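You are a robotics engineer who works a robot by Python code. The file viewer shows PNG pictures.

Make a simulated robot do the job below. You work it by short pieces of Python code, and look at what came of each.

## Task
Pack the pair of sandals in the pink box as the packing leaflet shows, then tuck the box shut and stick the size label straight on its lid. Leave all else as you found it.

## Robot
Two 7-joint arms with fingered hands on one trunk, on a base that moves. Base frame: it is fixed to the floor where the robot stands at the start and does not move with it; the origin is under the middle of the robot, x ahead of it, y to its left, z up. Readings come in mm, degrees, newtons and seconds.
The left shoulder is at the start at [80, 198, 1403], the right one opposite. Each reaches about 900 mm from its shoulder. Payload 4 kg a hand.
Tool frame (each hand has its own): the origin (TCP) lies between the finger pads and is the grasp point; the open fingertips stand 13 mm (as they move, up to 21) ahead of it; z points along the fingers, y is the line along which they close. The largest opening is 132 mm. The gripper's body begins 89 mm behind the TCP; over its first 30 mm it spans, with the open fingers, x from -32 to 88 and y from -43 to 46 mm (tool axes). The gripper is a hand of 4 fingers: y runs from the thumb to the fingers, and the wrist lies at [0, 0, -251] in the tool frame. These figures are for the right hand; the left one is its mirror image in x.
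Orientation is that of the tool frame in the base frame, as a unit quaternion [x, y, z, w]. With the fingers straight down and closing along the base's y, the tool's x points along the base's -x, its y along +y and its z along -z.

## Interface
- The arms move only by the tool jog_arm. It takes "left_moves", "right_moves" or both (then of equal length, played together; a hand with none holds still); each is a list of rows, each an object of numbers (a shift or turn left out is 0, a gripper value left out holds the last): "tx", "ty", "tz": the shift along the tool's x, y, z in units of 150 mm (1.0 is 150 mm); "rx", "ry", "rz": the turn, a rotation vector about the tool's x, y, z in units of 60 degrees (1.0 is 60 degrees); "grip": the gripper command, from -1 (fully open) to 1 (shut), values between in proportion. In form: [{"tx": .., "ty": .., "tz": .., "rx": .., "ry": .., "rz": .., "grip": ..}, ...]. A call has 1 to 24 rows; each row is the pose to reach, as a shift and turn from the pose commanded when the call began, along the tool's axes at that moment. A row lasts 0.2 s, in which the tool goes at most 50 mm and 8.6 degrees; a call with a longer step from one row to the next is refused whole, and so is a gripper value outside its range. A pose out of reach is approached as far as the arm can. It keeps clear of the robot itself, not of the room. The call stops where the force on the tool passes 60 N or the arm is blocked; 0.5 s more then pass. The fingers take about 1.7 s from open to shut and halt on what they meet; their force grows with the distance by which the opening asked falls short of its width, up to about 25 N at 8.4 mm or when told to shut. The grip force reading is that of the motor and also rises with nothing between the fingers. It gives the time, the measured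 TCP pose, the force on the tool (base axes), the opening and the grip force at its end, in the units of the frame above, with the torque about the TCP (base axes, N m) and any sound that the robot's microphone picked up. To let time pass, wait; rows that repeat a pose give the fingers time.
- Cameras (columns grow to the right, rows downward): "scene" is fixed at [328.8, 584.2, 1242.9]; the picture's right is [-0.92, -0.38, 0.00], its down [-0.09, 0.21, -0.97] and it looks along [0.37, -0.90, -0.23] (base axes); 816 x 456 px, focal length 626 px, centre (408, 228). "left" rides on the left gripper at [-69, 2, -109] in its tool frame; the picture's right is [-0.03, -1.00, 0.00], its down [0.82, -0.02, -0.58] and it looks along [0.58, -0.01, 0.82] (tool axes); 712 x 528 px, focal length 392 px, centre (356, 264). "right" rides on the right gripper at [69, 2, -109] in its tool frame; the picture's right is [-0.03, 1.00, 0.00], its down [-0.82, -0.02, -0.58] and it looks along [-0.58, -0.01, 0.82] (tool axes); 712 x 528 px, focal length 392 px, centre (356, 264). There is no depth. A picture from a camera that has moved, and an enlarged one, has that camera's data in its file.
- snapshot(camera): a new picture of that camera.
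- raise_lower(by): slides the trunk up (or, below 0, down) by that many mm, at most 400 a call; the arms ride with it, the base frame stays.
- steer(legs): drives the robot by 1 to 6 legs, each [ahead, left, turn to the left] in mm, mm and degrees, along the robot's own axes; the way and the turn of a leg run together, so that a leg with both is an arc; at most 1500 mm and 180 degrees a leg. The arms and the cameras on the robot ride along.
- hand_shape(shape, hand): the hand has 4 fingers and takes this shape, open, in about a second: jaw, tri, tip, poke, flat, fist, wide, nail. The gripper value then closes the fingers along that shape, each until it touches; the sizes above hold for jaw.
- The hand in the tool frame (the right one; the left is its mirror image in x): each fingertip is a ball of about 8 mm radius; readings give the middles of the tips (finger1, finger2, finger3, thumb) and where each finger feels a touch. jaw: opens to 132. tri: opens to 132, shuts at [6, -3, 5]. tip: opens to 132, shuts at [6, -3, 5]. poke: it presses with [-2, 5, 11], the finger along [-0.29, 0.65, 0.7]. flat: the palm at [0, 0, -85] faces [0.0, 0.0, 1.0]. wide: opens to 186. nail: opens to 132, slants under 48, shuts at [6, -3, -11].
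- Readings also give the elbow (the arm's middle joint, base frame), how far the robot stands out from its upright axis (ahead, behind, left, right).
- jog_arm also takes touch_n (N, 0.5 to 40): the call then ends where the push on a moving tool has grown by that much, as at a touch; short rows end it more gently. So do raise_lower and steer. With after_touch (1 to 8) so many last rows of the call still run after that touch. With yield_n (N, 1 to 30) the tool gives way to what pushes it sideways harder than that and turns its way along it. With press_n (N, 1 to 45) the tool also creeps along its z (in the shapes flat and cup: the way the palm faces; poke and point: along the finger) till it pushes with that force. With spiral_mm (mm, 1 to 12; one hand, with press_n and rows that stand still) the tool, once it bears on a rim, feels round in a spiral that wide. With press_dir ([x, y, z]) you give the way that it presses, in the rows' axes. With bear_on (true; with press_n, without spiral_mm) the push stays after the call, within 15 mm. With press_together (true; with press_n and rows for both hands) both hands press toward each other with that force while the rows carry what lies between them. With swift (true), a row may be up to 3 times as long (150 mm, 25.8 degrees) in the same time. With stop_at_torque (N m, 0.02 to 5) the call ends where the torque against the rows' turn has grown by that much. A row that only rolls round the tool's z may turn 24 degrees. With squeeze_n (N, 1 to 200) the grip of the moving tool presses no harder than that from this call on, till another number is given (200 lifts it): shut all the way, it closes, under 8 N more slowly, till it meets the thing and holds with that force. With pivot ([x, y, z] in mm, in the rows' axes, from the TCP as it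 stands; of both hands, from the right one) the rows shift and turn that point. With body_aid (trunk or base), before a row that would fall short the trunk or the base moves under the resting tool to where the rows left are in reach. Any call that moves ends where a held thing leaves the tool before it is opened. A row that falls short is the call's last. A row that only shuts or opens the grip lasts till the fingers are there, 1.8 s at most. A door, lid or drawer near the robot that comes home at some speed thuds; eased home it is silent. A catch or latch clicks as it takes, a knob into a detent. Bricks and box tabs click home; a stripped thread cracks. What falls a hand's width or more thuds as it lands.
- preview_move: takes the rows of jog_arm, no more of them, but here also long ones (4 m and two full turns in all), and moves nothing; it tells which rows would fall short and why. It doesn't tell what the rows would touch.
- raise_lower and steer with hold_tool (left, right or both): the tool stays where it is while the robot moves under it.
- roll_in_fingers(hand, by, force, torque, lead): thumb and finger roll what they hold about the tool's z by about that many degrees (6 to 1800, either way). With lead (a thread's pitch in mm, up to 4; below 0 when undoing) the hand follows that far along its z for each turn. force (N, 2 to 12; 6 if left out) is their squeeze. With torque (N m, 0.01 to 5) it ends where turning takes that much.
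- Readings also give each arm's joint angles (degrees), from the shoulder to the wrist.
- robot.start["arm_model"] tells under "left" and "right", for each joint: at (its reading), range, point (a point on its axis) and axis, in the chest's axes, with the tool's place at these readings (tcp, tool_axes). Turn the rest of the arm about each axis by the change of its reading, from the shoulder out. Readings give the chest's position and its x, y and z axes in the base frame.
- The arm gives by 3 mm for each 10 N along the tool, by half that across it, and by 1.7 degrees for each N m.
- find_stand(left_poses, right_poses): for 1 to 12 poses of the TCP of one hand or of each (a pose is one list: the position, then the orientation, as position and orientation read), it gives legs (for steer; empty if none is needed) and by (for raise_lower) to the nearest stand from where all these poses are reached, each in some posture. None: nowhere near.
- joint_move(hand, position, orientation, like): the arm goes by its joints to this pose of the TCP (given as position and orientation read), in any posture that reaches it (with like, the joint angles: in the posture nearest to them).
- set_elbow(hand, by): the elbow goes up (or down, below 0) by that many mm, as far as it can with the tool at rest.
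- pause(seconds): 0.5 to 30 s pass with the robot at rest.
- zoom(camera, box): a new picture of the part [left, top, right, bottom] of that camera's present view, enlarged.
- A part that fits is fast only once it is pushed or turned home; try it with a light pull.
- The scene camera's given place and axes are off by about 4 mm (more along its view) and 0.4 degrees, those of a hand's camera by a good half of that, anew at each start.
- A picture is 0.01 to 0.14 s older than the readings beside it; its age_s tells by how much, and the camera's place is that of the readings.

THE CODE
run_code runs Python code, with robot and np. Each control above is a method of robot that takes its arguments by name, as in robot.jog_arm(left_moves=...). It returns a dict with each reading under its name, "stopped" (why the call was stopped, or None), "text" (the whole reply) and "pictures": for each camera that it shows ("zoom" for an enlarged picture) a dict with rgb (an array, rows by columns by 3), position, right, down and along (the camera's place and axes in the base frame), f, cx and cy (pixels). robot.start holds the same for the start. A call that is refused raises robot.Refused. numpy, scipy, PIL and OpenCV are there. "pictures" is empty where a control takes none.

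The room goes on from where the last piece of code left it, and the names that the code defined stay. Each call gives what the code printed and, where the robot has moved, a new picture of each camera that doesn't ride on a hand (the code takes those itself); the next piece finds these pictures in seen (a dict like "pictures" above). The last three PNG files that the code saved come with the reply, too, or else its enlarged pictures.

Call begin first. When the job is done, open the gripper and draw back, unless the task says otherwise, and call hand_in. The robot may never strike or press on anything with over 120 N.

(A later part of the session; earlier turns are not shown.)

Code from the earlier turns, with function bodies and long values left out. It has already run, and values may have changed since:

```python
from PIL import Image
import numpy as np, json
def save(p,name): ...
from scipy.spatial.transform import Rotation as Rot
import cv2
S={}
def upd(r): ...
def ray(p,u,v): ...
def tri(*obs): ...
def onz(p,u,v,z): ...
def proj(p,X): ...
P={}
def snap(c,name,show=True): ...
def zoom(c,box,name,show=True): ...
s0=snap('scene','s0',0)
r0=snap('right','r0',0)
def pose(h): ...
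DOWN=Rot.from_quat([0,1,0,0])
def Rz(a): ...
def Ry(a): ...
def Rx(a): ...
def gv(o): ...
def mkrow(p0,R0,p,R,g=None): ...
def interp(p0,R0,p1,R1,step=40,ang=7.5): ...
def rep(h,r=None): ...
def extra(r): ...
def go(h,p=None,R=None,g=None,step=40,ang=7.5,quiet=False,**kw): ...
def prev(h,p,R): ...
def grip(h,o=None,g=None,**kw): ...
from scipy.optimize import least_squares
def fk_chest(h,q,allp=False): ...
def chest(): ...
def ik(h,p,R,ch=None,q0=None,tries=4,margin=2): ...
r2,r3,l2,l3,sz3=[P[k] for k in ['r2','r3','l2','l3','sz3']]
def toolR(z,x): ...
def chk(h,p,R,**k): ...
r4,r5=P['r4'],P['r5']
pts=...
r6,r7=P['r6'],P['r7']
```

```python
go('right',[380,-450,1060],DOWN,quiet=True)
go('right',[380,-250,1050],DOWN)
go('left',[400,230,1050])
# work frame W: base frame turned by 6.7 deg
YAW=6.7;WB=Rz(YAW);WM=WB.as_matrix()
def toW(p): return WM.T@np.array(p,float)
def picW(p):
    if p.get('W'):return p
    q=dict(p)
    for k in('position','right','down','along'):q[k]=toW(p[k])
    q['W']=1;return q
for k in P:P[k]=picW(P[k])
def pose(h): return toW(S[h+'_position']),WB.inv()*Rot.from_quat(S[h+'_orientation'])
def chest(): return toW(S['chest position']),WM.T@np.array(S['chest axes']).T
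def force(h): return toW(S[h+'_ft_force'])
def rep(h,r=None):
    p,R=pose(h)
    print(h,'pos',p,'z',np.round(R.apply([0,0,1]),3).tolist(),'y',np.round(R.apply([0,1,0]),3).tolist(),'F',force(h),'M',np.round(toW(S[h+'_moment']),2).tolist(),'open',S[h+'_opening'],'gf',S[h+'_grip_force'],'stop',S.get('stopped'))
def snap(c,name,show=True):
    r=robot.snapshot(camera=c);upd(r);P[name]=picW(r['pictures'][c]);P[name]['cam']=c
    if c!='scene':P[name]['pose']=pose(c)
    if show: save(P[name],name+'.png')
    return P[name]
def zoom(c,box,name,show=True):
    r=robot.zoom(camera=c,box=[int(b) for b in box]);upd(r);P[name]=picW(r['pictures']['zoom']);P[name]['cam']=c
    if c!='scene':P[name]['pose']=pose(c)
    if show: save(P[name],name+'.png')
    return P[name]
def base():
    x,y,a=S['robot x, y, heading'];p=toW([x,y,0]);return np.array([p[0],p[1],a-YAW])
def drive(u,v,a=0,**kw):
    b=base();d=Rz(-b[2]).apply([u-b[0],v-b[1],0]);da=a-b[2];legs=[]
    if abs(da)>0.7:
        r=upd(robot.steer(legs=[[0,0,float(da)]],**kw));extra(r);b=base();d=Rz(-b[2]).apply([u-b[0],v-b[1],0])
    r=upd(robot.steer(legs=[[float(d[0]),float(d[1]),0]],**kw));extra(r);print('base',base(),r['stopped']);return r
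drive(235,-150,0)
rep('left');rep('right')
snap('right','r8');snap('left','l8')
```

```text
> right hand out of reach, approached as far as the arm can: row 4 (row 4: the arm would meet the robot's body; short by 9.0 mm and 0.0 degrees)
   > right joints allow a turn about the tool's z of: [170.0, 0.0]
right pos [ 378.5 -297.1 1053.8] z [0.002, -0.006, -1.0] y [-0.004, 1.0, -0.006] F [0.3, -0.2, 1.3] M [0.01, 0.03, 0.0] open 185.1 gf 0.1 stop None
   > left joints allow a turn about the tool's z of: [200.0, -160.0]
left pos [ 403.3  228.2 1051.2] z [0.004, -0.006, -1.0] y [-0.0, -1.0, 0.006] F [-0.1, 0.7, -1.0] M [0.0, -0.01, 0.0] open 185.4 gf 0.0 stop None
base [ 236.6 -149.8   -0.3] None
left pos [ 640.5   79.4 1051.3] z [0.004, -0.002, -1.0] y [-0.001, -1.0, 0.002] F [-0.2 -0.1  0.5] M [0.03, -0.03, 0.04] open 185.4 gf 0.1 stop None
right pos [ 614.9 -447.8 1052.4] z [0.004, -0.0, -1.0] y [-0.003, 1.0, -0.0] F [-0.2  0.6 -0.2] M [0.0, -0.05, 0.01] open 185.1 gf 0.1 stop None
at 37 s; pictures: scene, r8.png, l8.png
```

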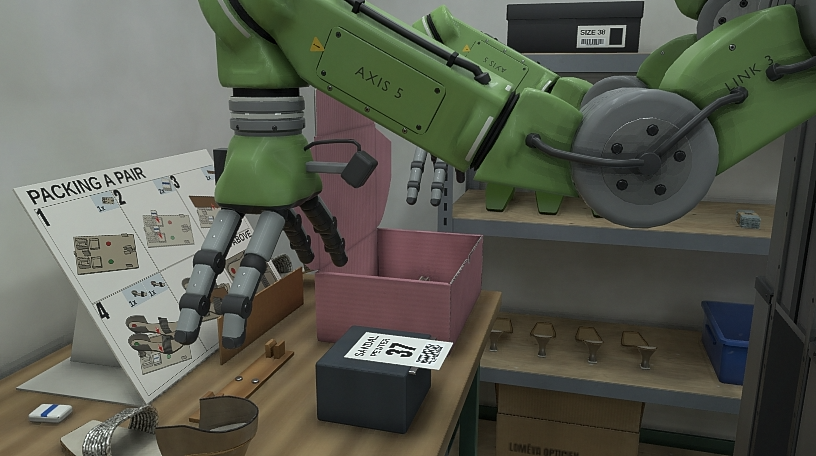

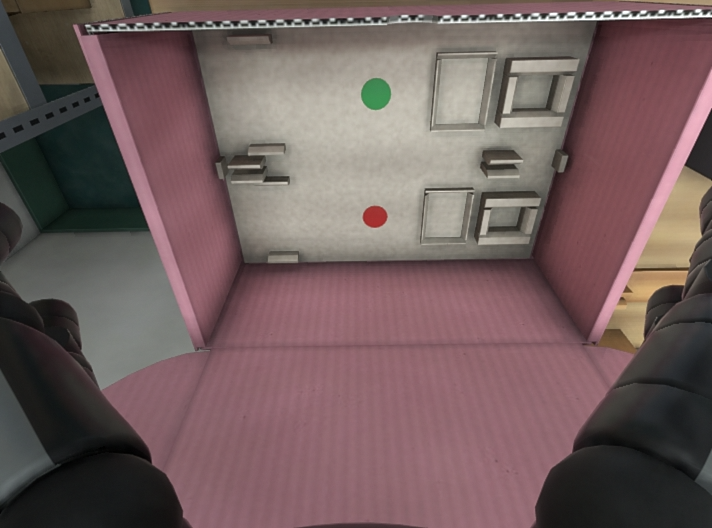

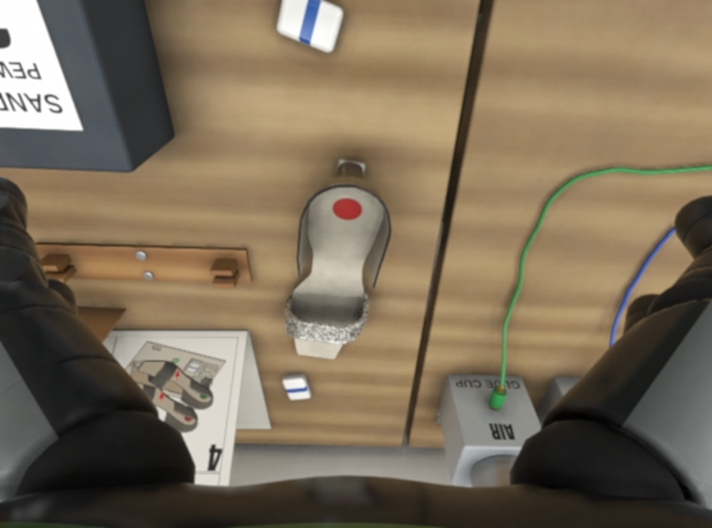

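```python
def blob(p,col,near,rad=30):
    im=p['rgb'].astype(float);R_,G_,B_=im[...,0],im[...,1],im[...,2]
    if col=='red': m=(R_>2.0*G_)&(R_>2.0*B_)&(R_>50)
    elif col=='green': m=(G_>1.5*R_)&(G_>1.15*B_)&(G_>40)
    n,lab,st,cen=cv2.connectedComponentsWithStats(m.astype(np.uint8))
    best=None
    for i in range(1,n):
        if st[i,4]<30: continue
        d=np.linalg.norm(cen[i]-near)
        if d<rad and(best is None or st[i,4]>best[1]):best=(cen[i]+0.5,st[i,4])
    return best
RED=toW([756.4,-347.9,857.5]);GRN=toW([656.8,-359.6,857.5])
print(RED,GRN,proj(P['r8'],RED),blob(P['r8'],'red',proj(P['r8'],RED)),proj(P['r8'],GRN),blob(P['r8'],'green',proj(P['r8'],GRN)))
poses=[([640,-430,1050],Rz(50)*DOWN),([640,-400,1030],Rz(85)*DOWN),([650,-460,1050],Rz(-45)*DOWN),([640,-450,1040],Rz(-85)*DOWN),([640,-430,1030],Ry(15)*DOWN),([660,-380,1020],DOWN)]
for p,R in poses: chk('right',p,R,tries=1)
```

```text
[ 710.6 -433.8  857.5] [ 610.4 -433.8  857.5] [374.6 217.7] (array([375.1, 216.9]), np.int32(379)) [375.4  96.3] (array([376.1,  94.1]), np.int32(690))
right [ 640 -430 1050] err 0.0 [ 14.3 -41.1  89.4  65.  118.9 149.1 -35.5]
right [ 640 -400 1030] err 0.0 [  9.2 -43.9  89.   64.7 124.8 141.7 -59.5]
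right [ 650 -460 1050] err 0.0 [ 18.7 -29.6  76.7  70.6 107.6 162.   43.8]
right [ 640 -450 1040] err 0.0 [ 17.6 -31.3  73.4  75.6 107.6 162.   84.9]
right [ 640 -430 1030] err 0.0 [ 12.  -27.   92.6  37.5 104.  162.    4.3]
right [ 660 -380 1020] err 0.0 [  5.4 -29.   68.8  75.7 114.  154.9  18.5]
at 37 s; pictures: none, as the robot has not moved
```

```python
poses=[([625,-430,1050],Rz(50)*DOWN),([610,-400,1040],Rz(85)*DOWN),([640,-380,1020],DOWN),([625,-460,1050],Rz(-45)*DOWN),([610,-450,1040],Rz(-85)*DOWN),([630,-430,1030],Ry(15)*DOWN)]
for i,(p,R) in enumerate(poses):
    go('right',p,R,quiet=True);robot.pause(seconds=0.5)
    s=snap('right',f'rc{i}',show=i in(1,4,5))
    print(i,[ (proj(s,X),blob(s,c,proj(s,X))) for c,X in(('red',RED),('green',GRN))])
```

```text
> right joints allow a turn about the tool's z of: [170.0, 0.0]
   > stops so far: 1
   > stopped in row 2 (right hand): the arm was blocked (arm near the robot's body); the commanded pose is now the measured one
right pos [ 615.6 -446.9 1053.5] z [0.002, -0.0, -1.0] y [-0.003, 1.0, -0.0] F [ 0.5 -0.2  0. ] M [0.0, 0.02, 0.01] open 185.1 gf 0.1 stop stopped in row 2 (right hand): the arm was blocked (arm near the robot's body); the commanded pose is now the measured one
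0 [(array([373.8, 218.9]), (array([373.6, 217.8]), np.int32(372))), (array([374.1,  97.6]), (array([374.4,  95.8]), np.int32(682)))]
   > right joints allow a turn about the tool's z of: [170.0, 0.0]
   > stops so far: 2
   > stopped in row 2 (right hand): the arm was blocked (arm near the robot's body); the commanded pose is now the measured one
right pos [ 614.  -445.1 1052.9] z [0.004, -0.002, -1.0] y [-0.037, 0.999, -0.002] F [-0.1 -0.6 -0.2] M [0.01, -0.01, 0.02] open 185.1 gf 0.1 stop stopped in row 2 (right hand): the arm was blocked (arm near the robot's body); the commanded pose is now the measured one
1 [(array([368.7, 218.1]), (array([368.6, 218.6]), np.int32(375))), (array([373.1,  96.5]), (array([373.2,  96.9]), np.int32(678)))]
2 [(array([289.5, 211.3]), (array([289.8, 210. ]), np.int32(500))), (array([270.9,  68. ]), (array([271.5,  65.3]), np.int32(985)))]
3 [(array([457.7, 156.3]), (array([458. , 157.2]), np.int32(518))), (array([366.7,  59. ]), (array([366.8,  59.4]), np.int32(807)))]
4 [(array([505.6,  91.1]), (array([506.,  93.]), np.int32(762))), (array([360.4,  80.4]), (array([360.6,  82.2]), np.int32(810)))]
5 [(array([354.1, 277.5]), (array([355.6, 279. ]), np.int32(459))), (array([350.6, 150.2]), (array([352.6, 151.1]), np.int32(670)))]
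at 49 s; pictures: scene, rc1.png, rc4.png, rc5.png
```

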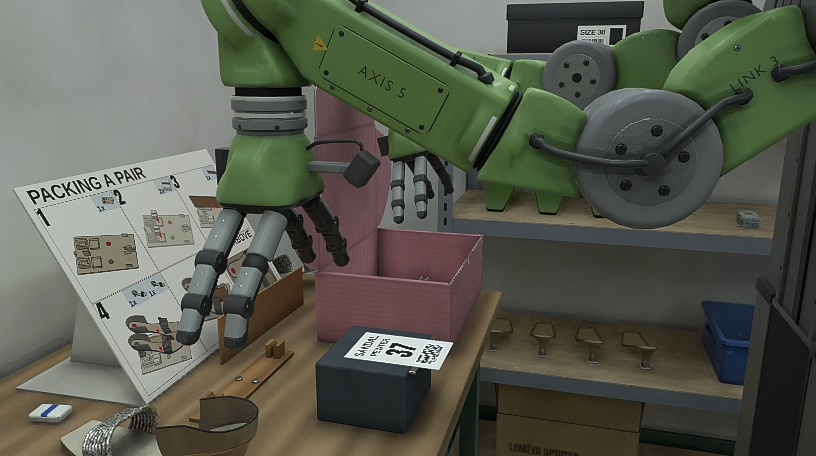

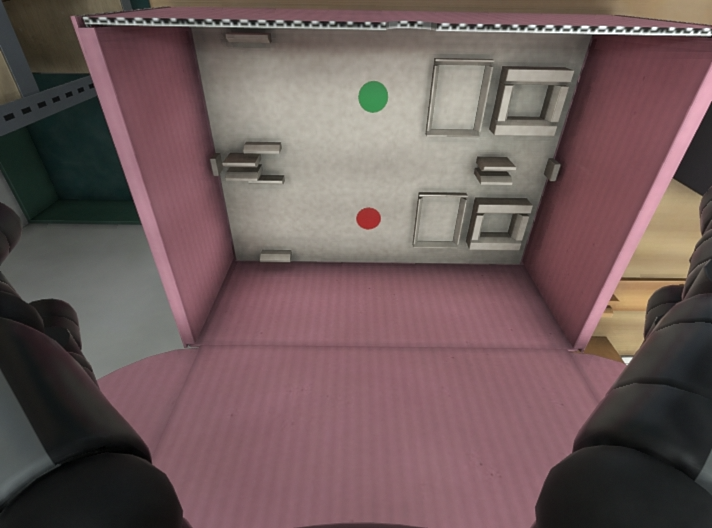

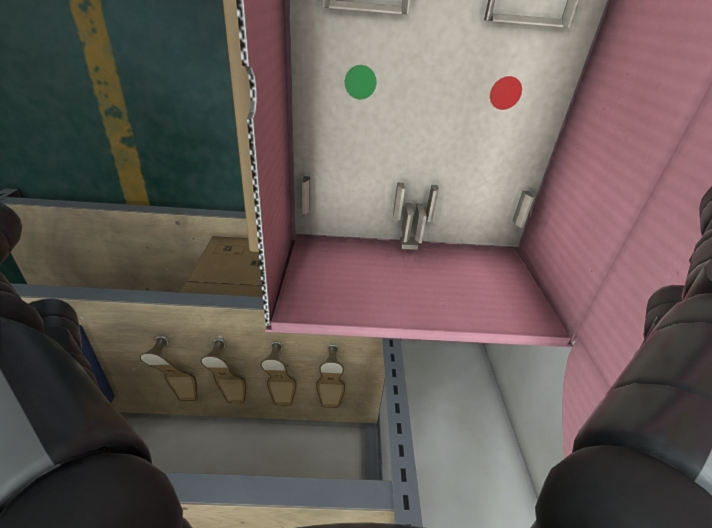

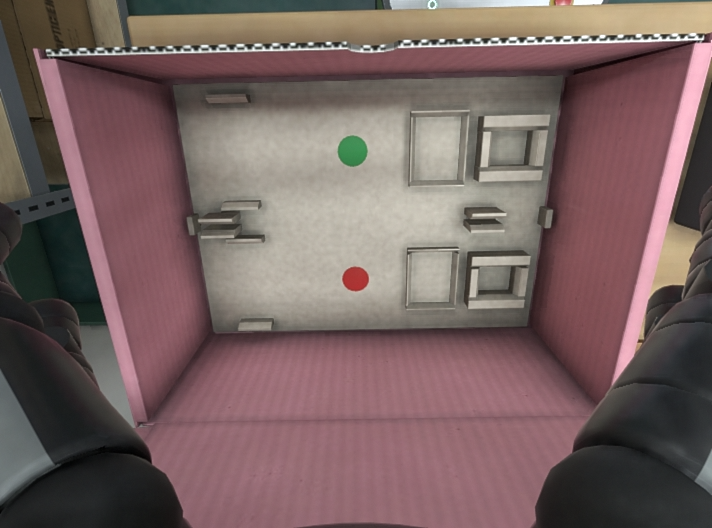

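```python
NOM={'right':(np.array([69,2,-109.]),),'left':(np.array([-69,2,-109.]),)}
def camR(p): return np.c_[p['right'],p['down'],p['along']]
CAL={'right':np.zeros(6),'left':np.zeros(6),'scene':np.zeros(6)}
def fix(p,cal=None):
    c=CAL[p['cam']] if cal is None else cal
    M=camR(p);q=dict(p);q['position']=p['position']+M@c[:3];M2=M@Rot.from_rotvec(np.radians(c[3:])).as_matrix()
    q['right'],q['down'],q['along']=M2[:,0],M2[:,1],M2[:,2];return q
for k in P:
    if 'cam' not in P[k]:P[k]['cam']={'r':'right','l':'left','s':'scene'}[k[0]]
OBS=[]
for k in ['r2','r3','r5','r8']+[f'rc{i}' for i in range(6)]:
    for c,X in(('red',RED),('green',GRN)):
        b=blob(P[k],c,proj(P[k],X))
        if b is not None and not(k=='r2' and c=='green'):OBS.append((k,c,b[0]))
def bundle(OBS,X0):
    names=list(X0);cams=['right','left','scene']
    def f(x):
        cal={c:x[6*i:6*i+6] for i,c in enumerate(cams)};X={n:x[18+3*i:21+3*i] for i,n in enumerate(names)};res=[]
        for k,n,uv in OBS:
            p=fix(P[k],cal[P[k]['cam']]);d=np.linalg.norm(X[n]-p['position'])
            sg=np.hypot(0.8,p['f']*np.hypot(0.7/d,0.0015)) if p['cam']!='scene' else 0.8*p['f']/626
            res+=list((proj(p,X[n])-uv)/sg)
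        for c,s in zip(cams,(1,1,1.7)):res+=list(cal[c][:3]/(2*s))+list(cal[c][3:]/(0.22*s))
        return np.array(res)
    x0=np.r_[np.concatenate([CAL[c] for c in cams]),np.concatenate([X0[n] for n in names])]
    s=least_squares(f,x0,loss='soft_l1');x=s.x
    for i,c in enumerate(cams):CAL[c]=x[6*i:6*i+6];print(c,np.round(CAL[c],2).tolist())
    X={n:x[18+3*i:21+3*i] for i,n in enumerate(names)}
    return X,s.fun[:2*len(OBS)].reshape(-1,2)
X,res=bundle(OBS,{'red':RED,'green':GRN});print(X);print([(o[0],o[1][0],r.round(1).tolist()) for o,r in zip(OBS,res)])
zoom('right',[390,90,570,330],'rz5');zoom('right',[160,160,320,280],'rz6')
```

```text
right [-1.48, -0.17, 0.99, 0.15, -0.03, 0.18]
left [-0.0, 0.0, 0.0, -0.0, 0.0, -0.0]
scene [0.0, 0.0, 0.0, -0.0, -0.0, 0.0]
{'red': array([ 710.1, -435. ,  856.6]), 'green': array([ 609.4, -434.6,  856.5])}
[('r2', 'r', [-0.4, -0.0]), ('r3', 'r', [0.2, -0.4]), ('r3', 'g', [0.1, -0.8]), ('r5', 'r', [0.2, -0.3]), ('r8', 'r', [-0.1, 0.6]), ('r8', 'g', [-0.1, 1.0]), ('rc0', 'r', [0.4, 0.9]), ('rc0', 'g', [0.2, 0.6]), ('rc1', 'r', [0.4, -0.5]), ('rc1', 'g', [0.4, -1.1]), ('rc2', 'r', [-0.0, 1.1]), ('rc2', 'g', [-0.0, 1.2]), ('rc3', 'r', [-0.2, -0.1]), ('rc3', 'g', [-0.2, -0.1]), ('rc4', 'r', [0.0, -0.0]), ('rc4', 'g', [0.1, -0.1]), ('rc5', 'r', [-0.7, -1.0]), ('rc5', 'g', [-0.9, -1.1])]
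at 49 s; pictures: rz5.png, rz6.png
```

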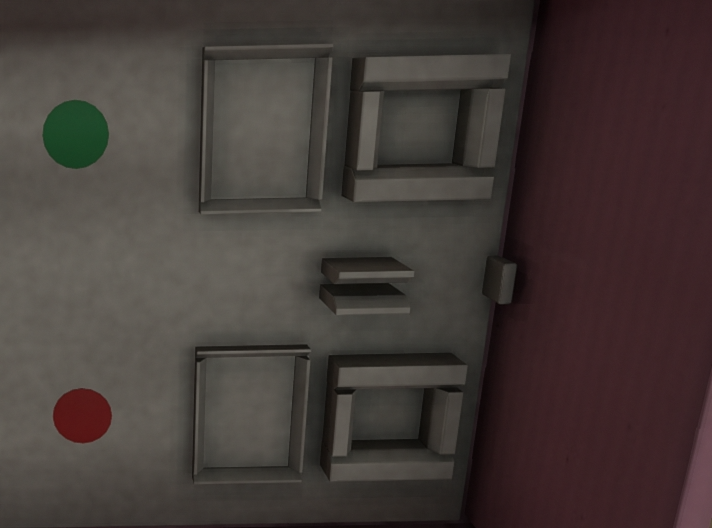

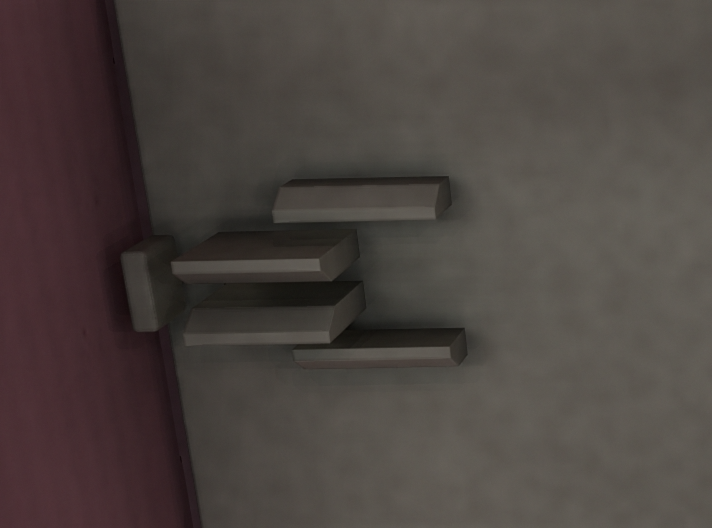

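```python
def ortho(k,z,u0,u1,v0,v1,sc=4,grid=10,name=None,gain=1.0):
    p=fix(P[k]);H=int((u1-u0)*sc);W=int((v1-v0)*sc)
    uu=u1-(np.arange(H)+.5)/sc;vv=v1-(np.arange(W)+.5)/sc
    V,U=np.meshgrid(vv,uu);D=np.stack([U,V,np.full_like(U,z)],-1)-p['position']
    w=D@p['along'];mx=p['cx']+p['f']*(D@p['right'])/w-.5;my=p['cy']+p['f']*(D@p['down'])/w-.5
    im=cv2.remap(p['rgb'].astype(np.uint8),mx.astype(np.float32),my.astype(np.float32),cv2.INTER_CUBIC)
    im=np.clip(im*gain,0,255).astype(np.uint8);ov=im.copy()
    for u in range(int(np.ceil(u0/grid))*grid,int(u1)+1,grid):
        y=int((u1-u)*sc);cv2.line(ov,(0,y),(W,y),(0,255,255),1)
    for v in range(int(np.ceil(v0/grid))*grid,int(v1)+1,grid):
        x=int((v1-v)*sc);cv2.line(ov,(x,0),(x,H),(0,255,255),1)
    im=cv2.addWeighted(im,.8,ov,.2,0)
    for u in range(int(np.ceil(u0/grid/2))*grid*2,int(u1)+1,grid*2): cv2.putText(im,str(u),(2,int((u1-u)*sc)+4),0,.4,(255,255,0),1)
    for v in range(int(np.ceil(v0/grid/2))*grid*2,int(v1)+1,grid*2): cv2.putText(im,str(v),(int((v1-v)*sc)-16,12),0,.4,(255,255,0),1)
    if name:Image.fromarray(im).save(name+'.png')
    return im
def T(*obs): 
    x,e=tri(*[(fix(P[k]),u,v) for k,u,v in obs]);return x,e
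def Z(k,u,v,z): return onz(fix(P[k]),u,v,z)
ortho('rc5',856.5,550,780,-580,-270,sc=3.5,name='o1')
print('pocket G outer base',[Z('rz5',u,v,856.5) for u,v in [(200,212),(203,50)]])
print('pocket G floor',[Z('rz5',u,v,856.5) for u,v in [(211,199),(308,198),(314,58),(215,60)]])
print('pocket R floor',[Z('rz5',u,v,856.5) for u,v in [(203,468),(290,466),(295,358),(207,360)]])
print('sock G floor',[Z('rz5',u,v,856.5) for u,v in [(378,166),(456,164),(461,90),(383,92)]])
print('sock R floor',[Z('rz5',u,v,856.5) for u,v in [(352,441),(421,439),(425,388),(354,390)]])
print('slot L base',[Z('rz5',u,v,856.5) for u,v in [(322,259),(321,276),(321,285),(319,298),(393,258),(390,283)]])
print('slot R base',[Z('rz6',u,v,856.5) for u,v in [(356,230),(359,258),(363,281),(365,308),(219,233)]])
print('toe guides',[Z('rz6',u,v,856.5) for u,v in [(449,177),(452,204),(465,328),(467,355)]])
print('slot tops',T(('rc5',507,214),('r8',523,161)),T(('rc5',202,218),('r8',228,165)))
print('end stops',T(('rc5',549,218),('r8',564,162)),T(('rc5',190,225),('r8',219,169)))
print('sock top',T(('rc5',550,115),('r8',579,58)),T(('rc5',469,111),('r8',497,52)))
```

```text
pocket G outer base [array([ 637.1, -392. ,  856.5]), array([ 585.4, -392.1,  856.5])]
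pocket G floor [array([ 632.8, -388.4,  856.5]), array([ 633.3, -355.4,  856.5]), array([ 588.8, -356.3,  856.5]), array([ 588.5, -388.2,  856.5])]
pocket R floor [array([ 733.9, -389. ,  856.5]), array([ 733.9, -355.9,  856.5]), array([ 690.7, -356.5,  856.5]), array([ 690.6, -388.4,  856.5])]
sock G floor [array([ 623.3, -332.6,  856.5]), array([ 623.4, -306.5,  856.5]), array([ 599.8, -307.7,  856.5]), array([ 599.8, -333.1,  856.5])]
sock R floor [array([ 724.2, -333.2,  856.5]), array([ 724. , -307.4,  856.5]), array([ 703.6, -308.1,  856.5]), array([ 703.7, -334.1,  856.5])]
slot L base [array([ 654.5, -349.2,  856.5]), array([ 660.5, -349.2,  856.5]), array([ 663.8, -348.9,  856.5]), array([ 668.5, -349.3,  856.5]), array([ 654.8, -324.5,  856.5]), array([ 663.7, -324.7,  856.5])]
slot R base [array([ 653.4, -521.7,  856.5]), array([ 658.4, -521.8,  856.5]), array([ 662.6, -521.6,  856.5]), array([ 667.5, -521.9,  856.5]), array([ 653.3, -545.7,  856.5])]
toe guides [array([ 644.6, -504.4,  856.5]), array([ 649.3, -504.4,  856.5]), array([ 671.6, -504.5,  856.5]), array([ 676.7, -504.7,  856.5])]
slot tops (array([ 658.4, -319.8,  864.9]), [0.4, 0.4]) (array([ 656.1, -550.1,  863.2]), [1.2, 1.2])
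end stops (array([ 666.1, -279.8,  849.4]), [0.0, 0.0]) (array([ 662.2, -561.6,  857. ]), [0.1, 0.1])
sock top (array([ 589.6, -289.9,  848.6]), [0.3, 0.3]) (array([ 585.2, -347.1,  842.5]), [0.1, 0.1])
at 49 s; pictures: o1.png
```

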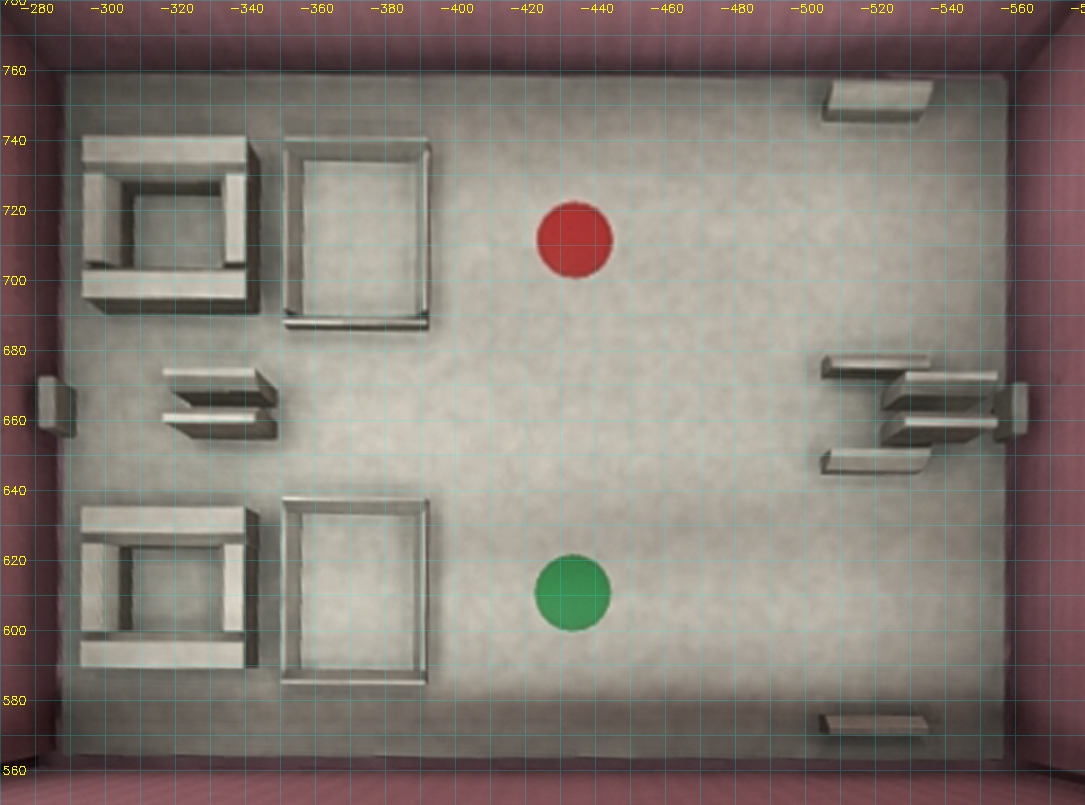

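```python
def pv(h,p,R):
    p0,R0=pose(h)
    r=robot.preview_move(**{h+'_moves':[mkrow(p0,R0,p,R)]});t=r['text'].split('\n')[0];return t
go('right',[600,-620,1050],DOWN,quiet=True)
LD=Rz(180)*DOWN
poses=[([620,40,1000],LD),([640,40,1030],Rz(-50)*LD),([650,60,1030],Rz(-90)*LD),([680,60,1030],Rz(45)*LD),([700,60,1020],Ry(15)*LD)]
for i,(p,R) in enumerate(poses):
    t=pv('left',p,R);print(t)
    if 'short' in t: continue
    go('left',p,R,quiet=True);robot.pause(seconds=0.5)
    s=snap('left',f'lc{i}',show=i in(0,2,4))
```

```text
every row is in reach
every row is in reach
every row is in reach
every row is in reach
every row is in reach
at 63 s; pictures: scene, lc0.png, lc2.png, lc4.png
```

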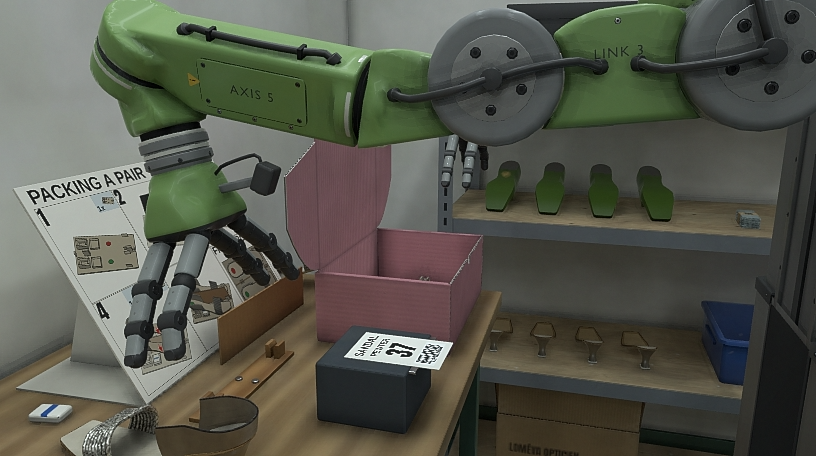

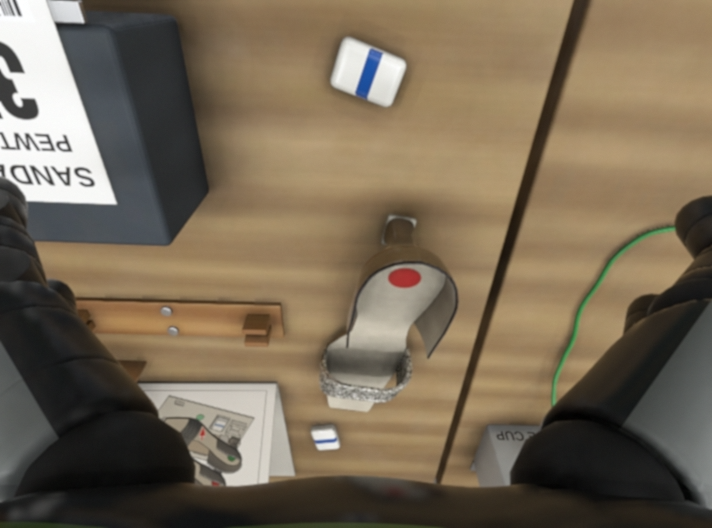

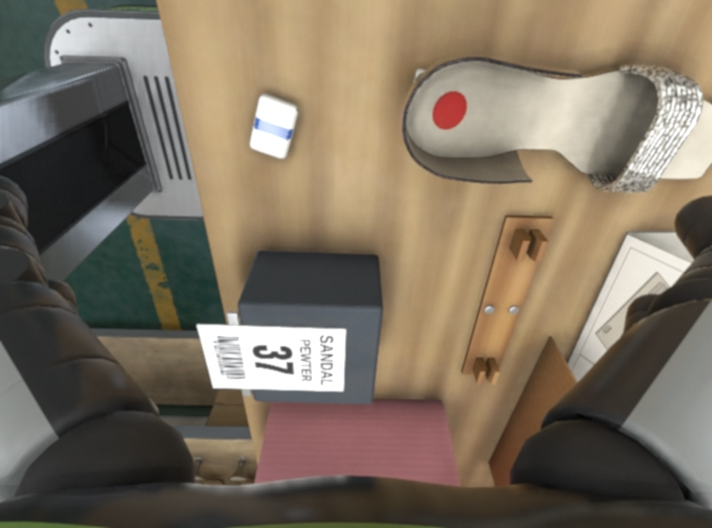

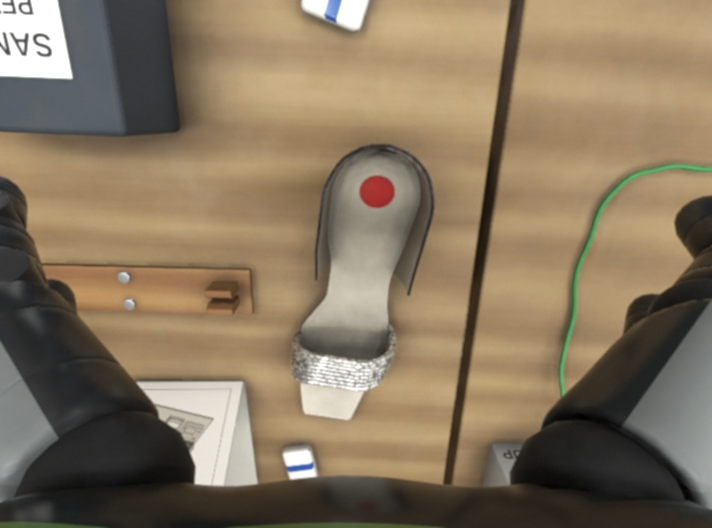

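```python
def bblob(p,near,rad=20):
    im=p['rgb'].astype(float);R_,G_,B_=im[...,0],im[...,1],im[...,2]
    m=(B_>R_+45)&(B_>G_+25)
    n,lab,st,cen=cv2.connectedComponentsWithStats(m.astype(np.uint8));best=None
    for i in range(1,n):
        if st[i,4]>=15 and np.linalg.norm(cen[i]-near)<rad and(best is None or st[i,4]>best[1]):best=(cen[i]+.5,st[i,4])
    return best
X0={'red':X['red'],'green':X['green'],'sred':toW([688.3,154.5,910.7]),'sa1':toW([581.9,114,860]),'sa2':toW([966,126,860]),'sc1':toW([792,-28.4,861]),'sc2':toW([814.8,-25.8,861])}
OB=list(OBS)
for k in ['l2','l3','l8']+[f'lc{i}' for i in range(5)]+['r3']:
    b=blob(P[k],'red',proj(P[k],X0['sred']))
    if b is not None and k!='r3':OB.append((k,'sred',b[0]))
    for n in('sa1','sa2'):
        b=bblob(P[k],proj(P[k],X0[n]))
        if b is not None and 25<b[0][1]<480:OB.append((k,n,b[0]))
for k,a,b in [('r3',(452,231),(452,248.5)),('l2',(194,291),(200,307)),('l3',(116,253),(125,269)),('sz3',(421,336),(381,330)),('l8',(141,256),(148.5,275.5)),('lc0',(166.5,311),(174,330.5)),('lc2',(489.5,310),(513.5,310.5)),('lc4',(123.5,277),(129,304))]:
    OB+=[(k,'sc1',np.array(a)),(k,'sc2',np.array(b))]
P['s0']=picW(s0);P['s0']['cam']='scene'
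OB.append(('s0','sa2',np.array([51.5,410.5])))
for n,x0,o in [('bFL',[588,-209,966],[('r2',533,144),('r3',222,23),('s0',450,284)]),('wL',[780,-97,1119],[('r4',629,227),('r5',614,277),('s0',284,177),('r3',421,452)]),('wR',[834,-563,1119],[('r4',209,247),('r5',259,264),('s0',392,143)])]:
    X0[n]=toW(x0);OB+=[(k,n,np.array([u,v])) for k,u,v in o]
X,res=bundle(OB,X0)
for n in X:print(n,X[n])
print([(o[0],o[1],r.round(1).tolist()) for o,r in zip(OB,res) if np.abs(r).max()>1.3])
a=ortho('lc0',X['sa1'][2],550,640,0,90,sc=6);b=ortho('lc2',X['sa1'][2],550,640,0,90,sc=6)
Image.fromarray(np.hstack([a,b])).save('o1.png')
zoom('scene',[20,385,100,435],'sz4')
```

```text
right [-1.29, -0.99, 2.98, 0.23, -0.06, 0.2]
left [-0.85, -0.06, -1.2, 0.01, -0.09, -0.34]
scene [2.81, 0.74, -6.59, -0.43, 0.17, -0.02]
red [ 709.9 -435.   854.7]
green [ 609.4 -434.5  854.5]
sred [703.5  71.3 905.9]
sa1 [591.6  42.4 855. ]
sa2 [980.3  11.8 857.4]
sc1 [ 784.  -123.7  856.5]
sc2 [ 807.5 -123.5  856.5]
bFL [ 557.3 -277.7  960.1]
wL [ 763.5 -190.9 1115.9]
wR [ 758.5 -657.1 1114.8]
[('l3', 'sa1', [0.1, 1.5]), ('l8', 'sa2', [-1.3, 0.6]), ('lc2', 'sred', [2.5, 0.3]), ('lc2', 'sa1', [-4.9, -2.8]), ('lc3', 'sred', [1.6, -0.8]), ('lc3', 'sa2', [1.9, -0.3]), ('l8', 'sc1', [-1.6, 0.2]), ('l8', 'sc2', [-1.8, 0.5])]
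at 63 s; pictures: o1.png, sz4.png
```

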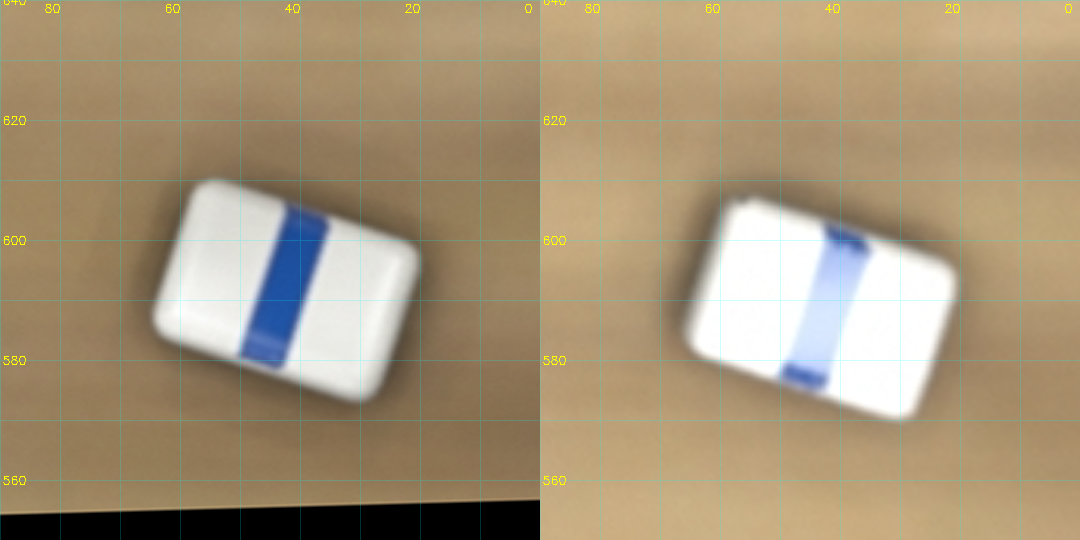

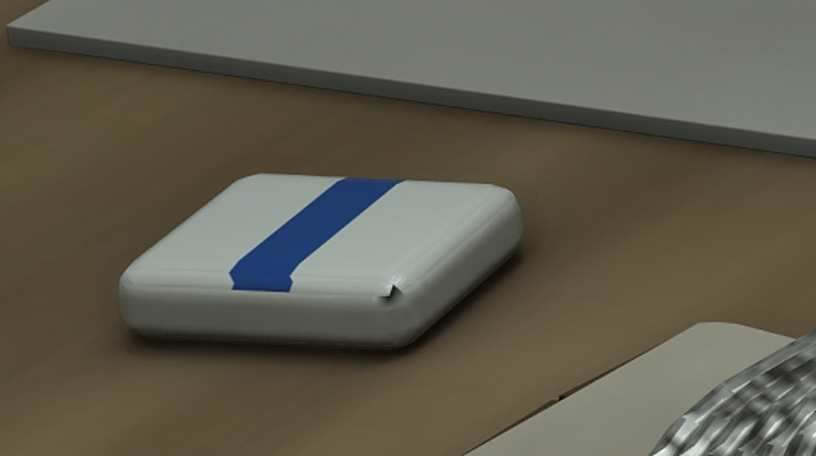

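```python
go('left',[620,40,1000],LD,quiet=True)
q=S['left_joint angles'];print(q)
for a in(-107,73):
    e,q1=chk('left',[590,42,865],Rz(a)*LD,tries=1)
    for b in ((-180,) if a<0 else (180,)):
        qq=q1
        for s in np.linspace(0,1,4)[1:]:
            e,qq=chk('left',[600,42-415*s,1010],Rz(a+(b-a)*s)*LD,q0=qq,tries=1)
        chk('left',[610,-373,870],Rz(b)*LD,q0=qq,tries=1)
chk('left',[710,-373,870],Ry(-12)*LD,tries=1)
chk('left',[980,12,860],Ry(-12)*LD,tries=2)
r=upd(robot.hand_shape(shape='nail',hand='left'))
grip('left',40);print(S['left_fingertips'])
snap('left','l9')
```

```text
[-1.4, -45.8, 78.5, 75.9, 126.5, 139.2, 38.2]
left [590  42 865] err 0.0 [ -1.4 -47.3  68.3  66.2 146.7 105.4 -48.8]
left [ 600.   -96.3 1010. ] err 0.0 [-27.1 -49.1  92.1  61.9 131.3 132.6 -62.9]
left [ 600.  -234.7 1010. ] err 0.0 [-45.  -23.6  83.9  44.3 131.7 131.9 -68.9]
left [ 600. -373. 1010.] err 0.0 [-56.1  10.4  62.   27.5 136.5 124.3 -77.3]
left [ 610 -373  870] err 0.0 [-55.1  20.4  35.9  24.7 150.4  97.1 -64.3]
left [590  42 865] err 0.0 [ -1.4 -38.6  51.2  80.  142.9 113.2 127.3]
left [ 600.   -96.3 1010. ] err 0.0 [-27.1 -37.4  72.2  78.3 119.1 148.8 165. ]
left [ 600.  -234.7 1010. ] err 114.8 [-35.4  -9.   49.6  76.1 111.5 162.  170. ]
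left [ 600. -373. 1010.] err 271.7 [-45.   38.1 -12.1  91.1 106.5 162.  170. ]
left [ 610 -373  870] err 286.7 [-37.9  36.3 -12.1  77.8 117.5 162.  170. ]
left [ 710 -373  870] err 0.0 [-51.   35.9  13.3  30.3 145.3  85.6 118.6]
left [980  12 860] err 32.3 [ -3.8  60.4 -12.1  20.1 162.   59.1  79.2]
   > left_mean force: [0.08, -0.02, -0.05]
   > right_mean force: [-0.07, 0.0, 0.07]
   > left joints allow a turn about the tool's z of: [210.0, -150.0]
   > stops so far: 2
left pos [619.1  41.  999. ] z [-0.004, 0.002, -1.0] y [0.001, -1.0, -0.002] F [ 0.3  0.4 -0.3] M [0.02, -0.03, 0.0] open 37.6 gf 0.1 stop None
[[-18.4, 25.1, -11.9], [17.9, 25.2, -11.5], [18.7, -24.7, -11.9], [-17.5, -27.8, -10.6]]
at 67 s; pictures: scene, l9.png
```

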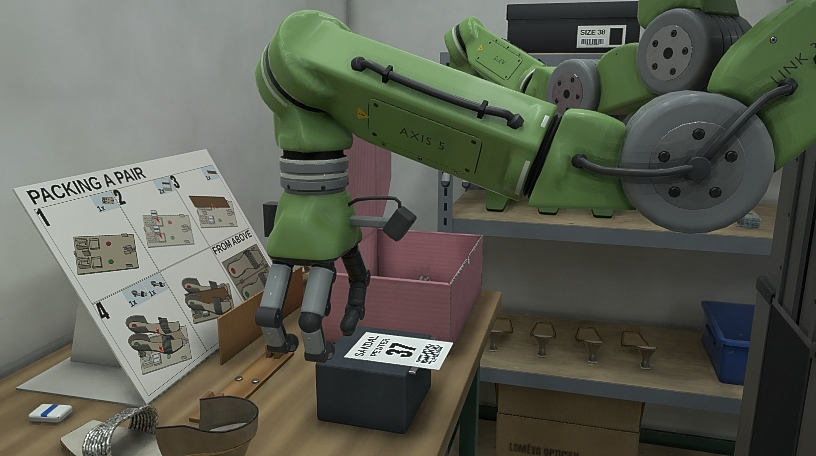

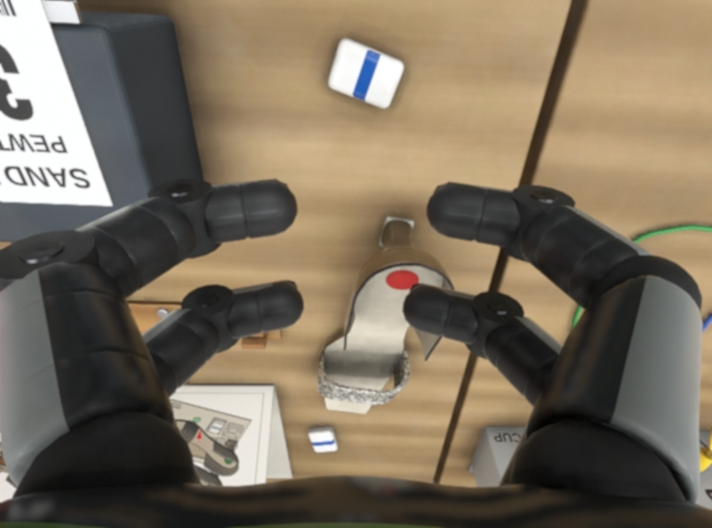

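```python
for sh in['tip','jaw']:
    r=upd(robot.hand_shape(shape=sh,hand='left'))
    for o in(40,26):
        upd(robot.jog_arm(left_moves=[{'grip':gv(o)}]));print(sh,S['left_opening'],S['left_fingertips'])
    snap('left','l_'+sh,0);zoom('scene',[220,170,440,400],'s_'+sh,0)
Image.fromarray(np.hstack([P['l_tip']['rgb'],P['l_jaw']['rgb']])).save('a.png')
Image.fromarray(np.hstack([P['s_tip']['rgb'],P['s_jaw']['rgb']])).save('b.png')
```

```text
tip 37.6 [[-18.9, 24.3, 3.9], [17.5, 23.4, 4.1], [18.3, -23.9, 3.7], [-18.7, -25.9, 4.8]]
tip 25.9 [[-18.2, 19.5, 5.3], [18.3, 19.5, 5.8], [18.0, -19.9, 5.9], [-18.1, -20.8, 5.1]]
jaw 39.1 [[-17.6, 26.4, 5.0], [17.8, 26.0, 5.1], [18.2, -25.4, 5.3], [-18.4, -28.3, 4.5]]
jaw 24.2 [[-17.9, 18.0, 3.8], [18.0, 18.1, 4.1], [17.6, -18.4, 3.9], [-17.4, -19.4, 5.3]]
at 76 s; pictures: scene, a.png, b.png
```

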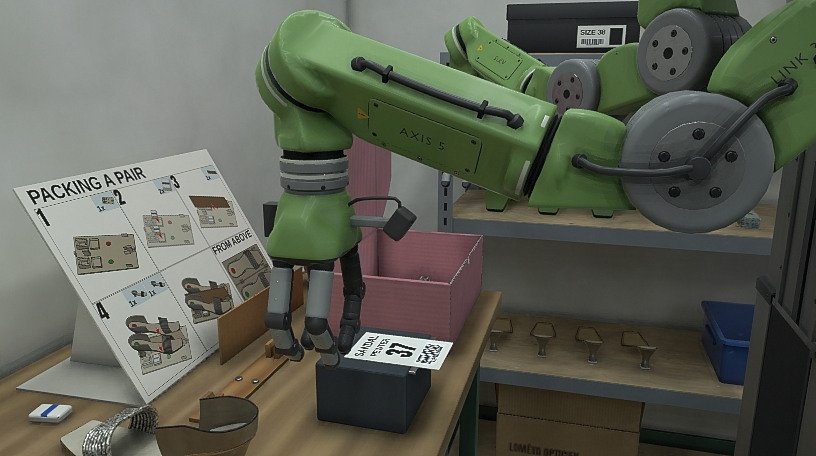

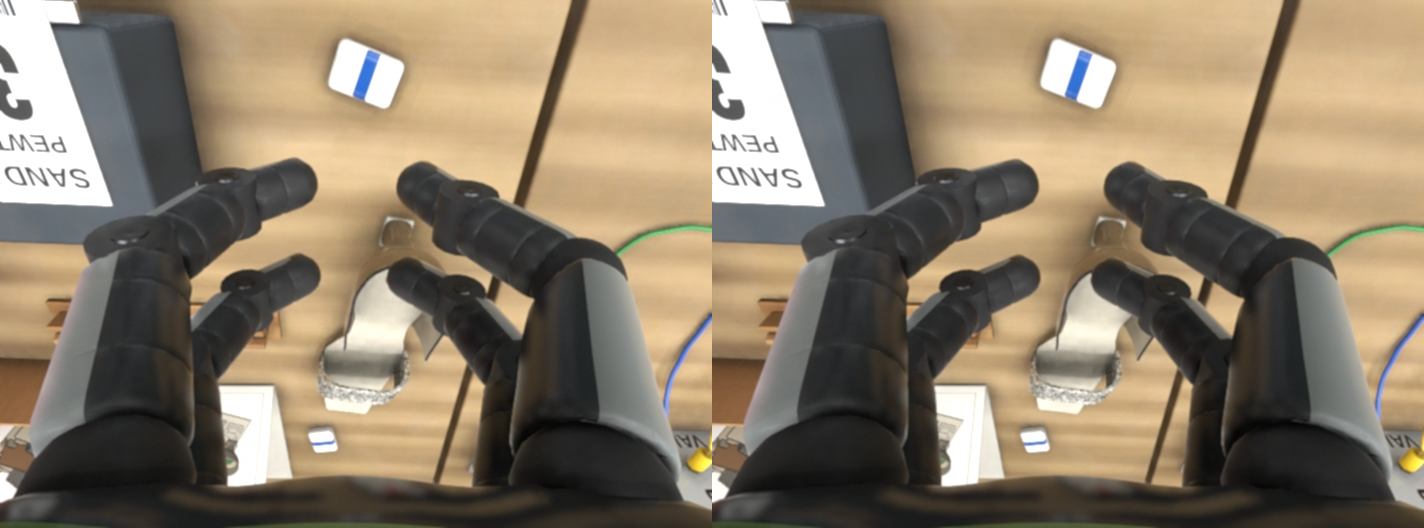

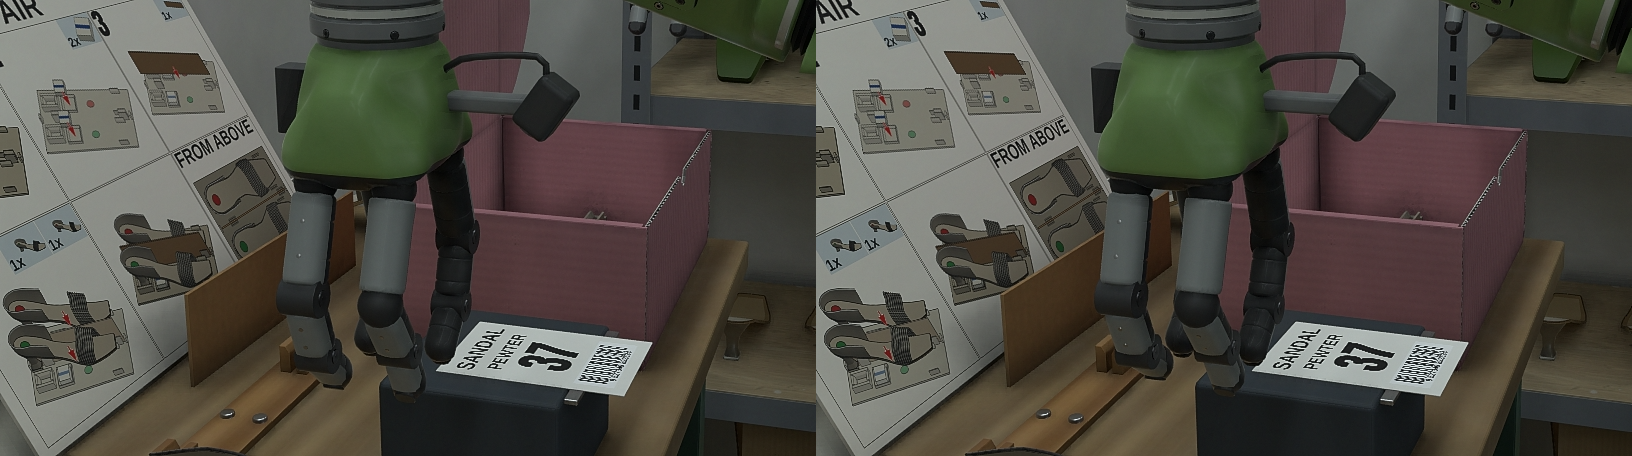

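```python
ims=[]
for sh in['tip','tri','jaw','poke','flat','fist']:
    r=upd(robot.hand_shape(shape=sh,hand='left'))
    print(sh,'open',S['left_opening'],S['left_fingertips'])
    if sh in('tip','tri','jaw'):
      for o in(12,0):
        upd(robot.jog_arm(left_moves=[{'grip':gv(o)}]));print(sh,S['left_opening'],S['left_fingertips'],S['left_grip_force'])
    snap('left','l_'+sh,0);ims.append(P['l_'+sh]['rgb'])
Image.fromarray(np.vstack([np.hstack(ims[:3]),np.hstack(ims[3:])])).resize((1600,790)).save('a.png')
r=upd(robot.hand_shape(shape='jaw',hand='left'))
```

```text
tip open 120.1 [[-18.3, 73.4, 4.0], [18.2, 73.1, 4.6], [18.6, -72.8, 4.6], [-17.8, -71.8, 5.8]]
tip 12.8 [[-18.5, 13.2, 4.3], [17.9, 13.2, 5.2], [18.5, -13.3, 5.1], [-18.3, -14.4, 5.6]] 0.1
tip 0.1 [[-17.4, 4.3, 3.8], [18.5, 4.7, 5.4], [18.2, -5.0, 5.9], [-18.5, -4.9, 5.3]] 25.5
tri open 122.2 [[-17.7, 68.7, 7.1], [17.7, 70.0, 7.1], [17.6, -70.3, 7.2], [-17.9, -70.4, 5.8]]
tri 14.6 [[-18.3, 11.0, 3.6], [18.0, 11.6, 4.2], [18.1, -11.9, 3.9], [-17.6, -14.7, 4.3]] 0.0
tri 0.2 [[-17.9, 4.2, 3.8], [17.9, 4.9, 4.5], [18.3, -4.2, 4.5], [-17.6, -4.8, 4.1]] 25.2
jaw open 120.1 [[-18.0, 63.7, 9.2], [17.1, 66.1, 8.3], [18.7, -68.7, 8.0], [-17.7, -69.2, 7.5]]
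jaw 13.2 [[-17.8, 8.5, 2.8], [17.7, 10.3, 4.4], [17.8, -9.7, 3.9], [-18.0, -14.3, 4.3]] 0.1
jaw 0.0 [[-18.1, 5.2, 4.5], [18.2, 5.8, 5.5], [18.2, -4.3, 4.8], [-17.8, -5.7, 5.0]] 24.9
poke open 0.0 [[-17.7, 8.5, -30.6], [18.1, 8.7, -30.2], [18.5, -10.5, -30.5], [-0.3, 2.7, 4.9]]
flat open 0.0 [[-17.8, 19.3, 14.8], [18.0, 9.0, 13.0], [18.5, -9.4, 12.2], [-7.0, 23.2, 1.5]]
fist open 0.0 [[-18.5, -21.9, -8.3], [18.3, 2.3, 8.1], [17.7, -5.7, 8.8], [-9.6, 11.3, -6.7]]
at 95 s; pictures: scene, a.png
```

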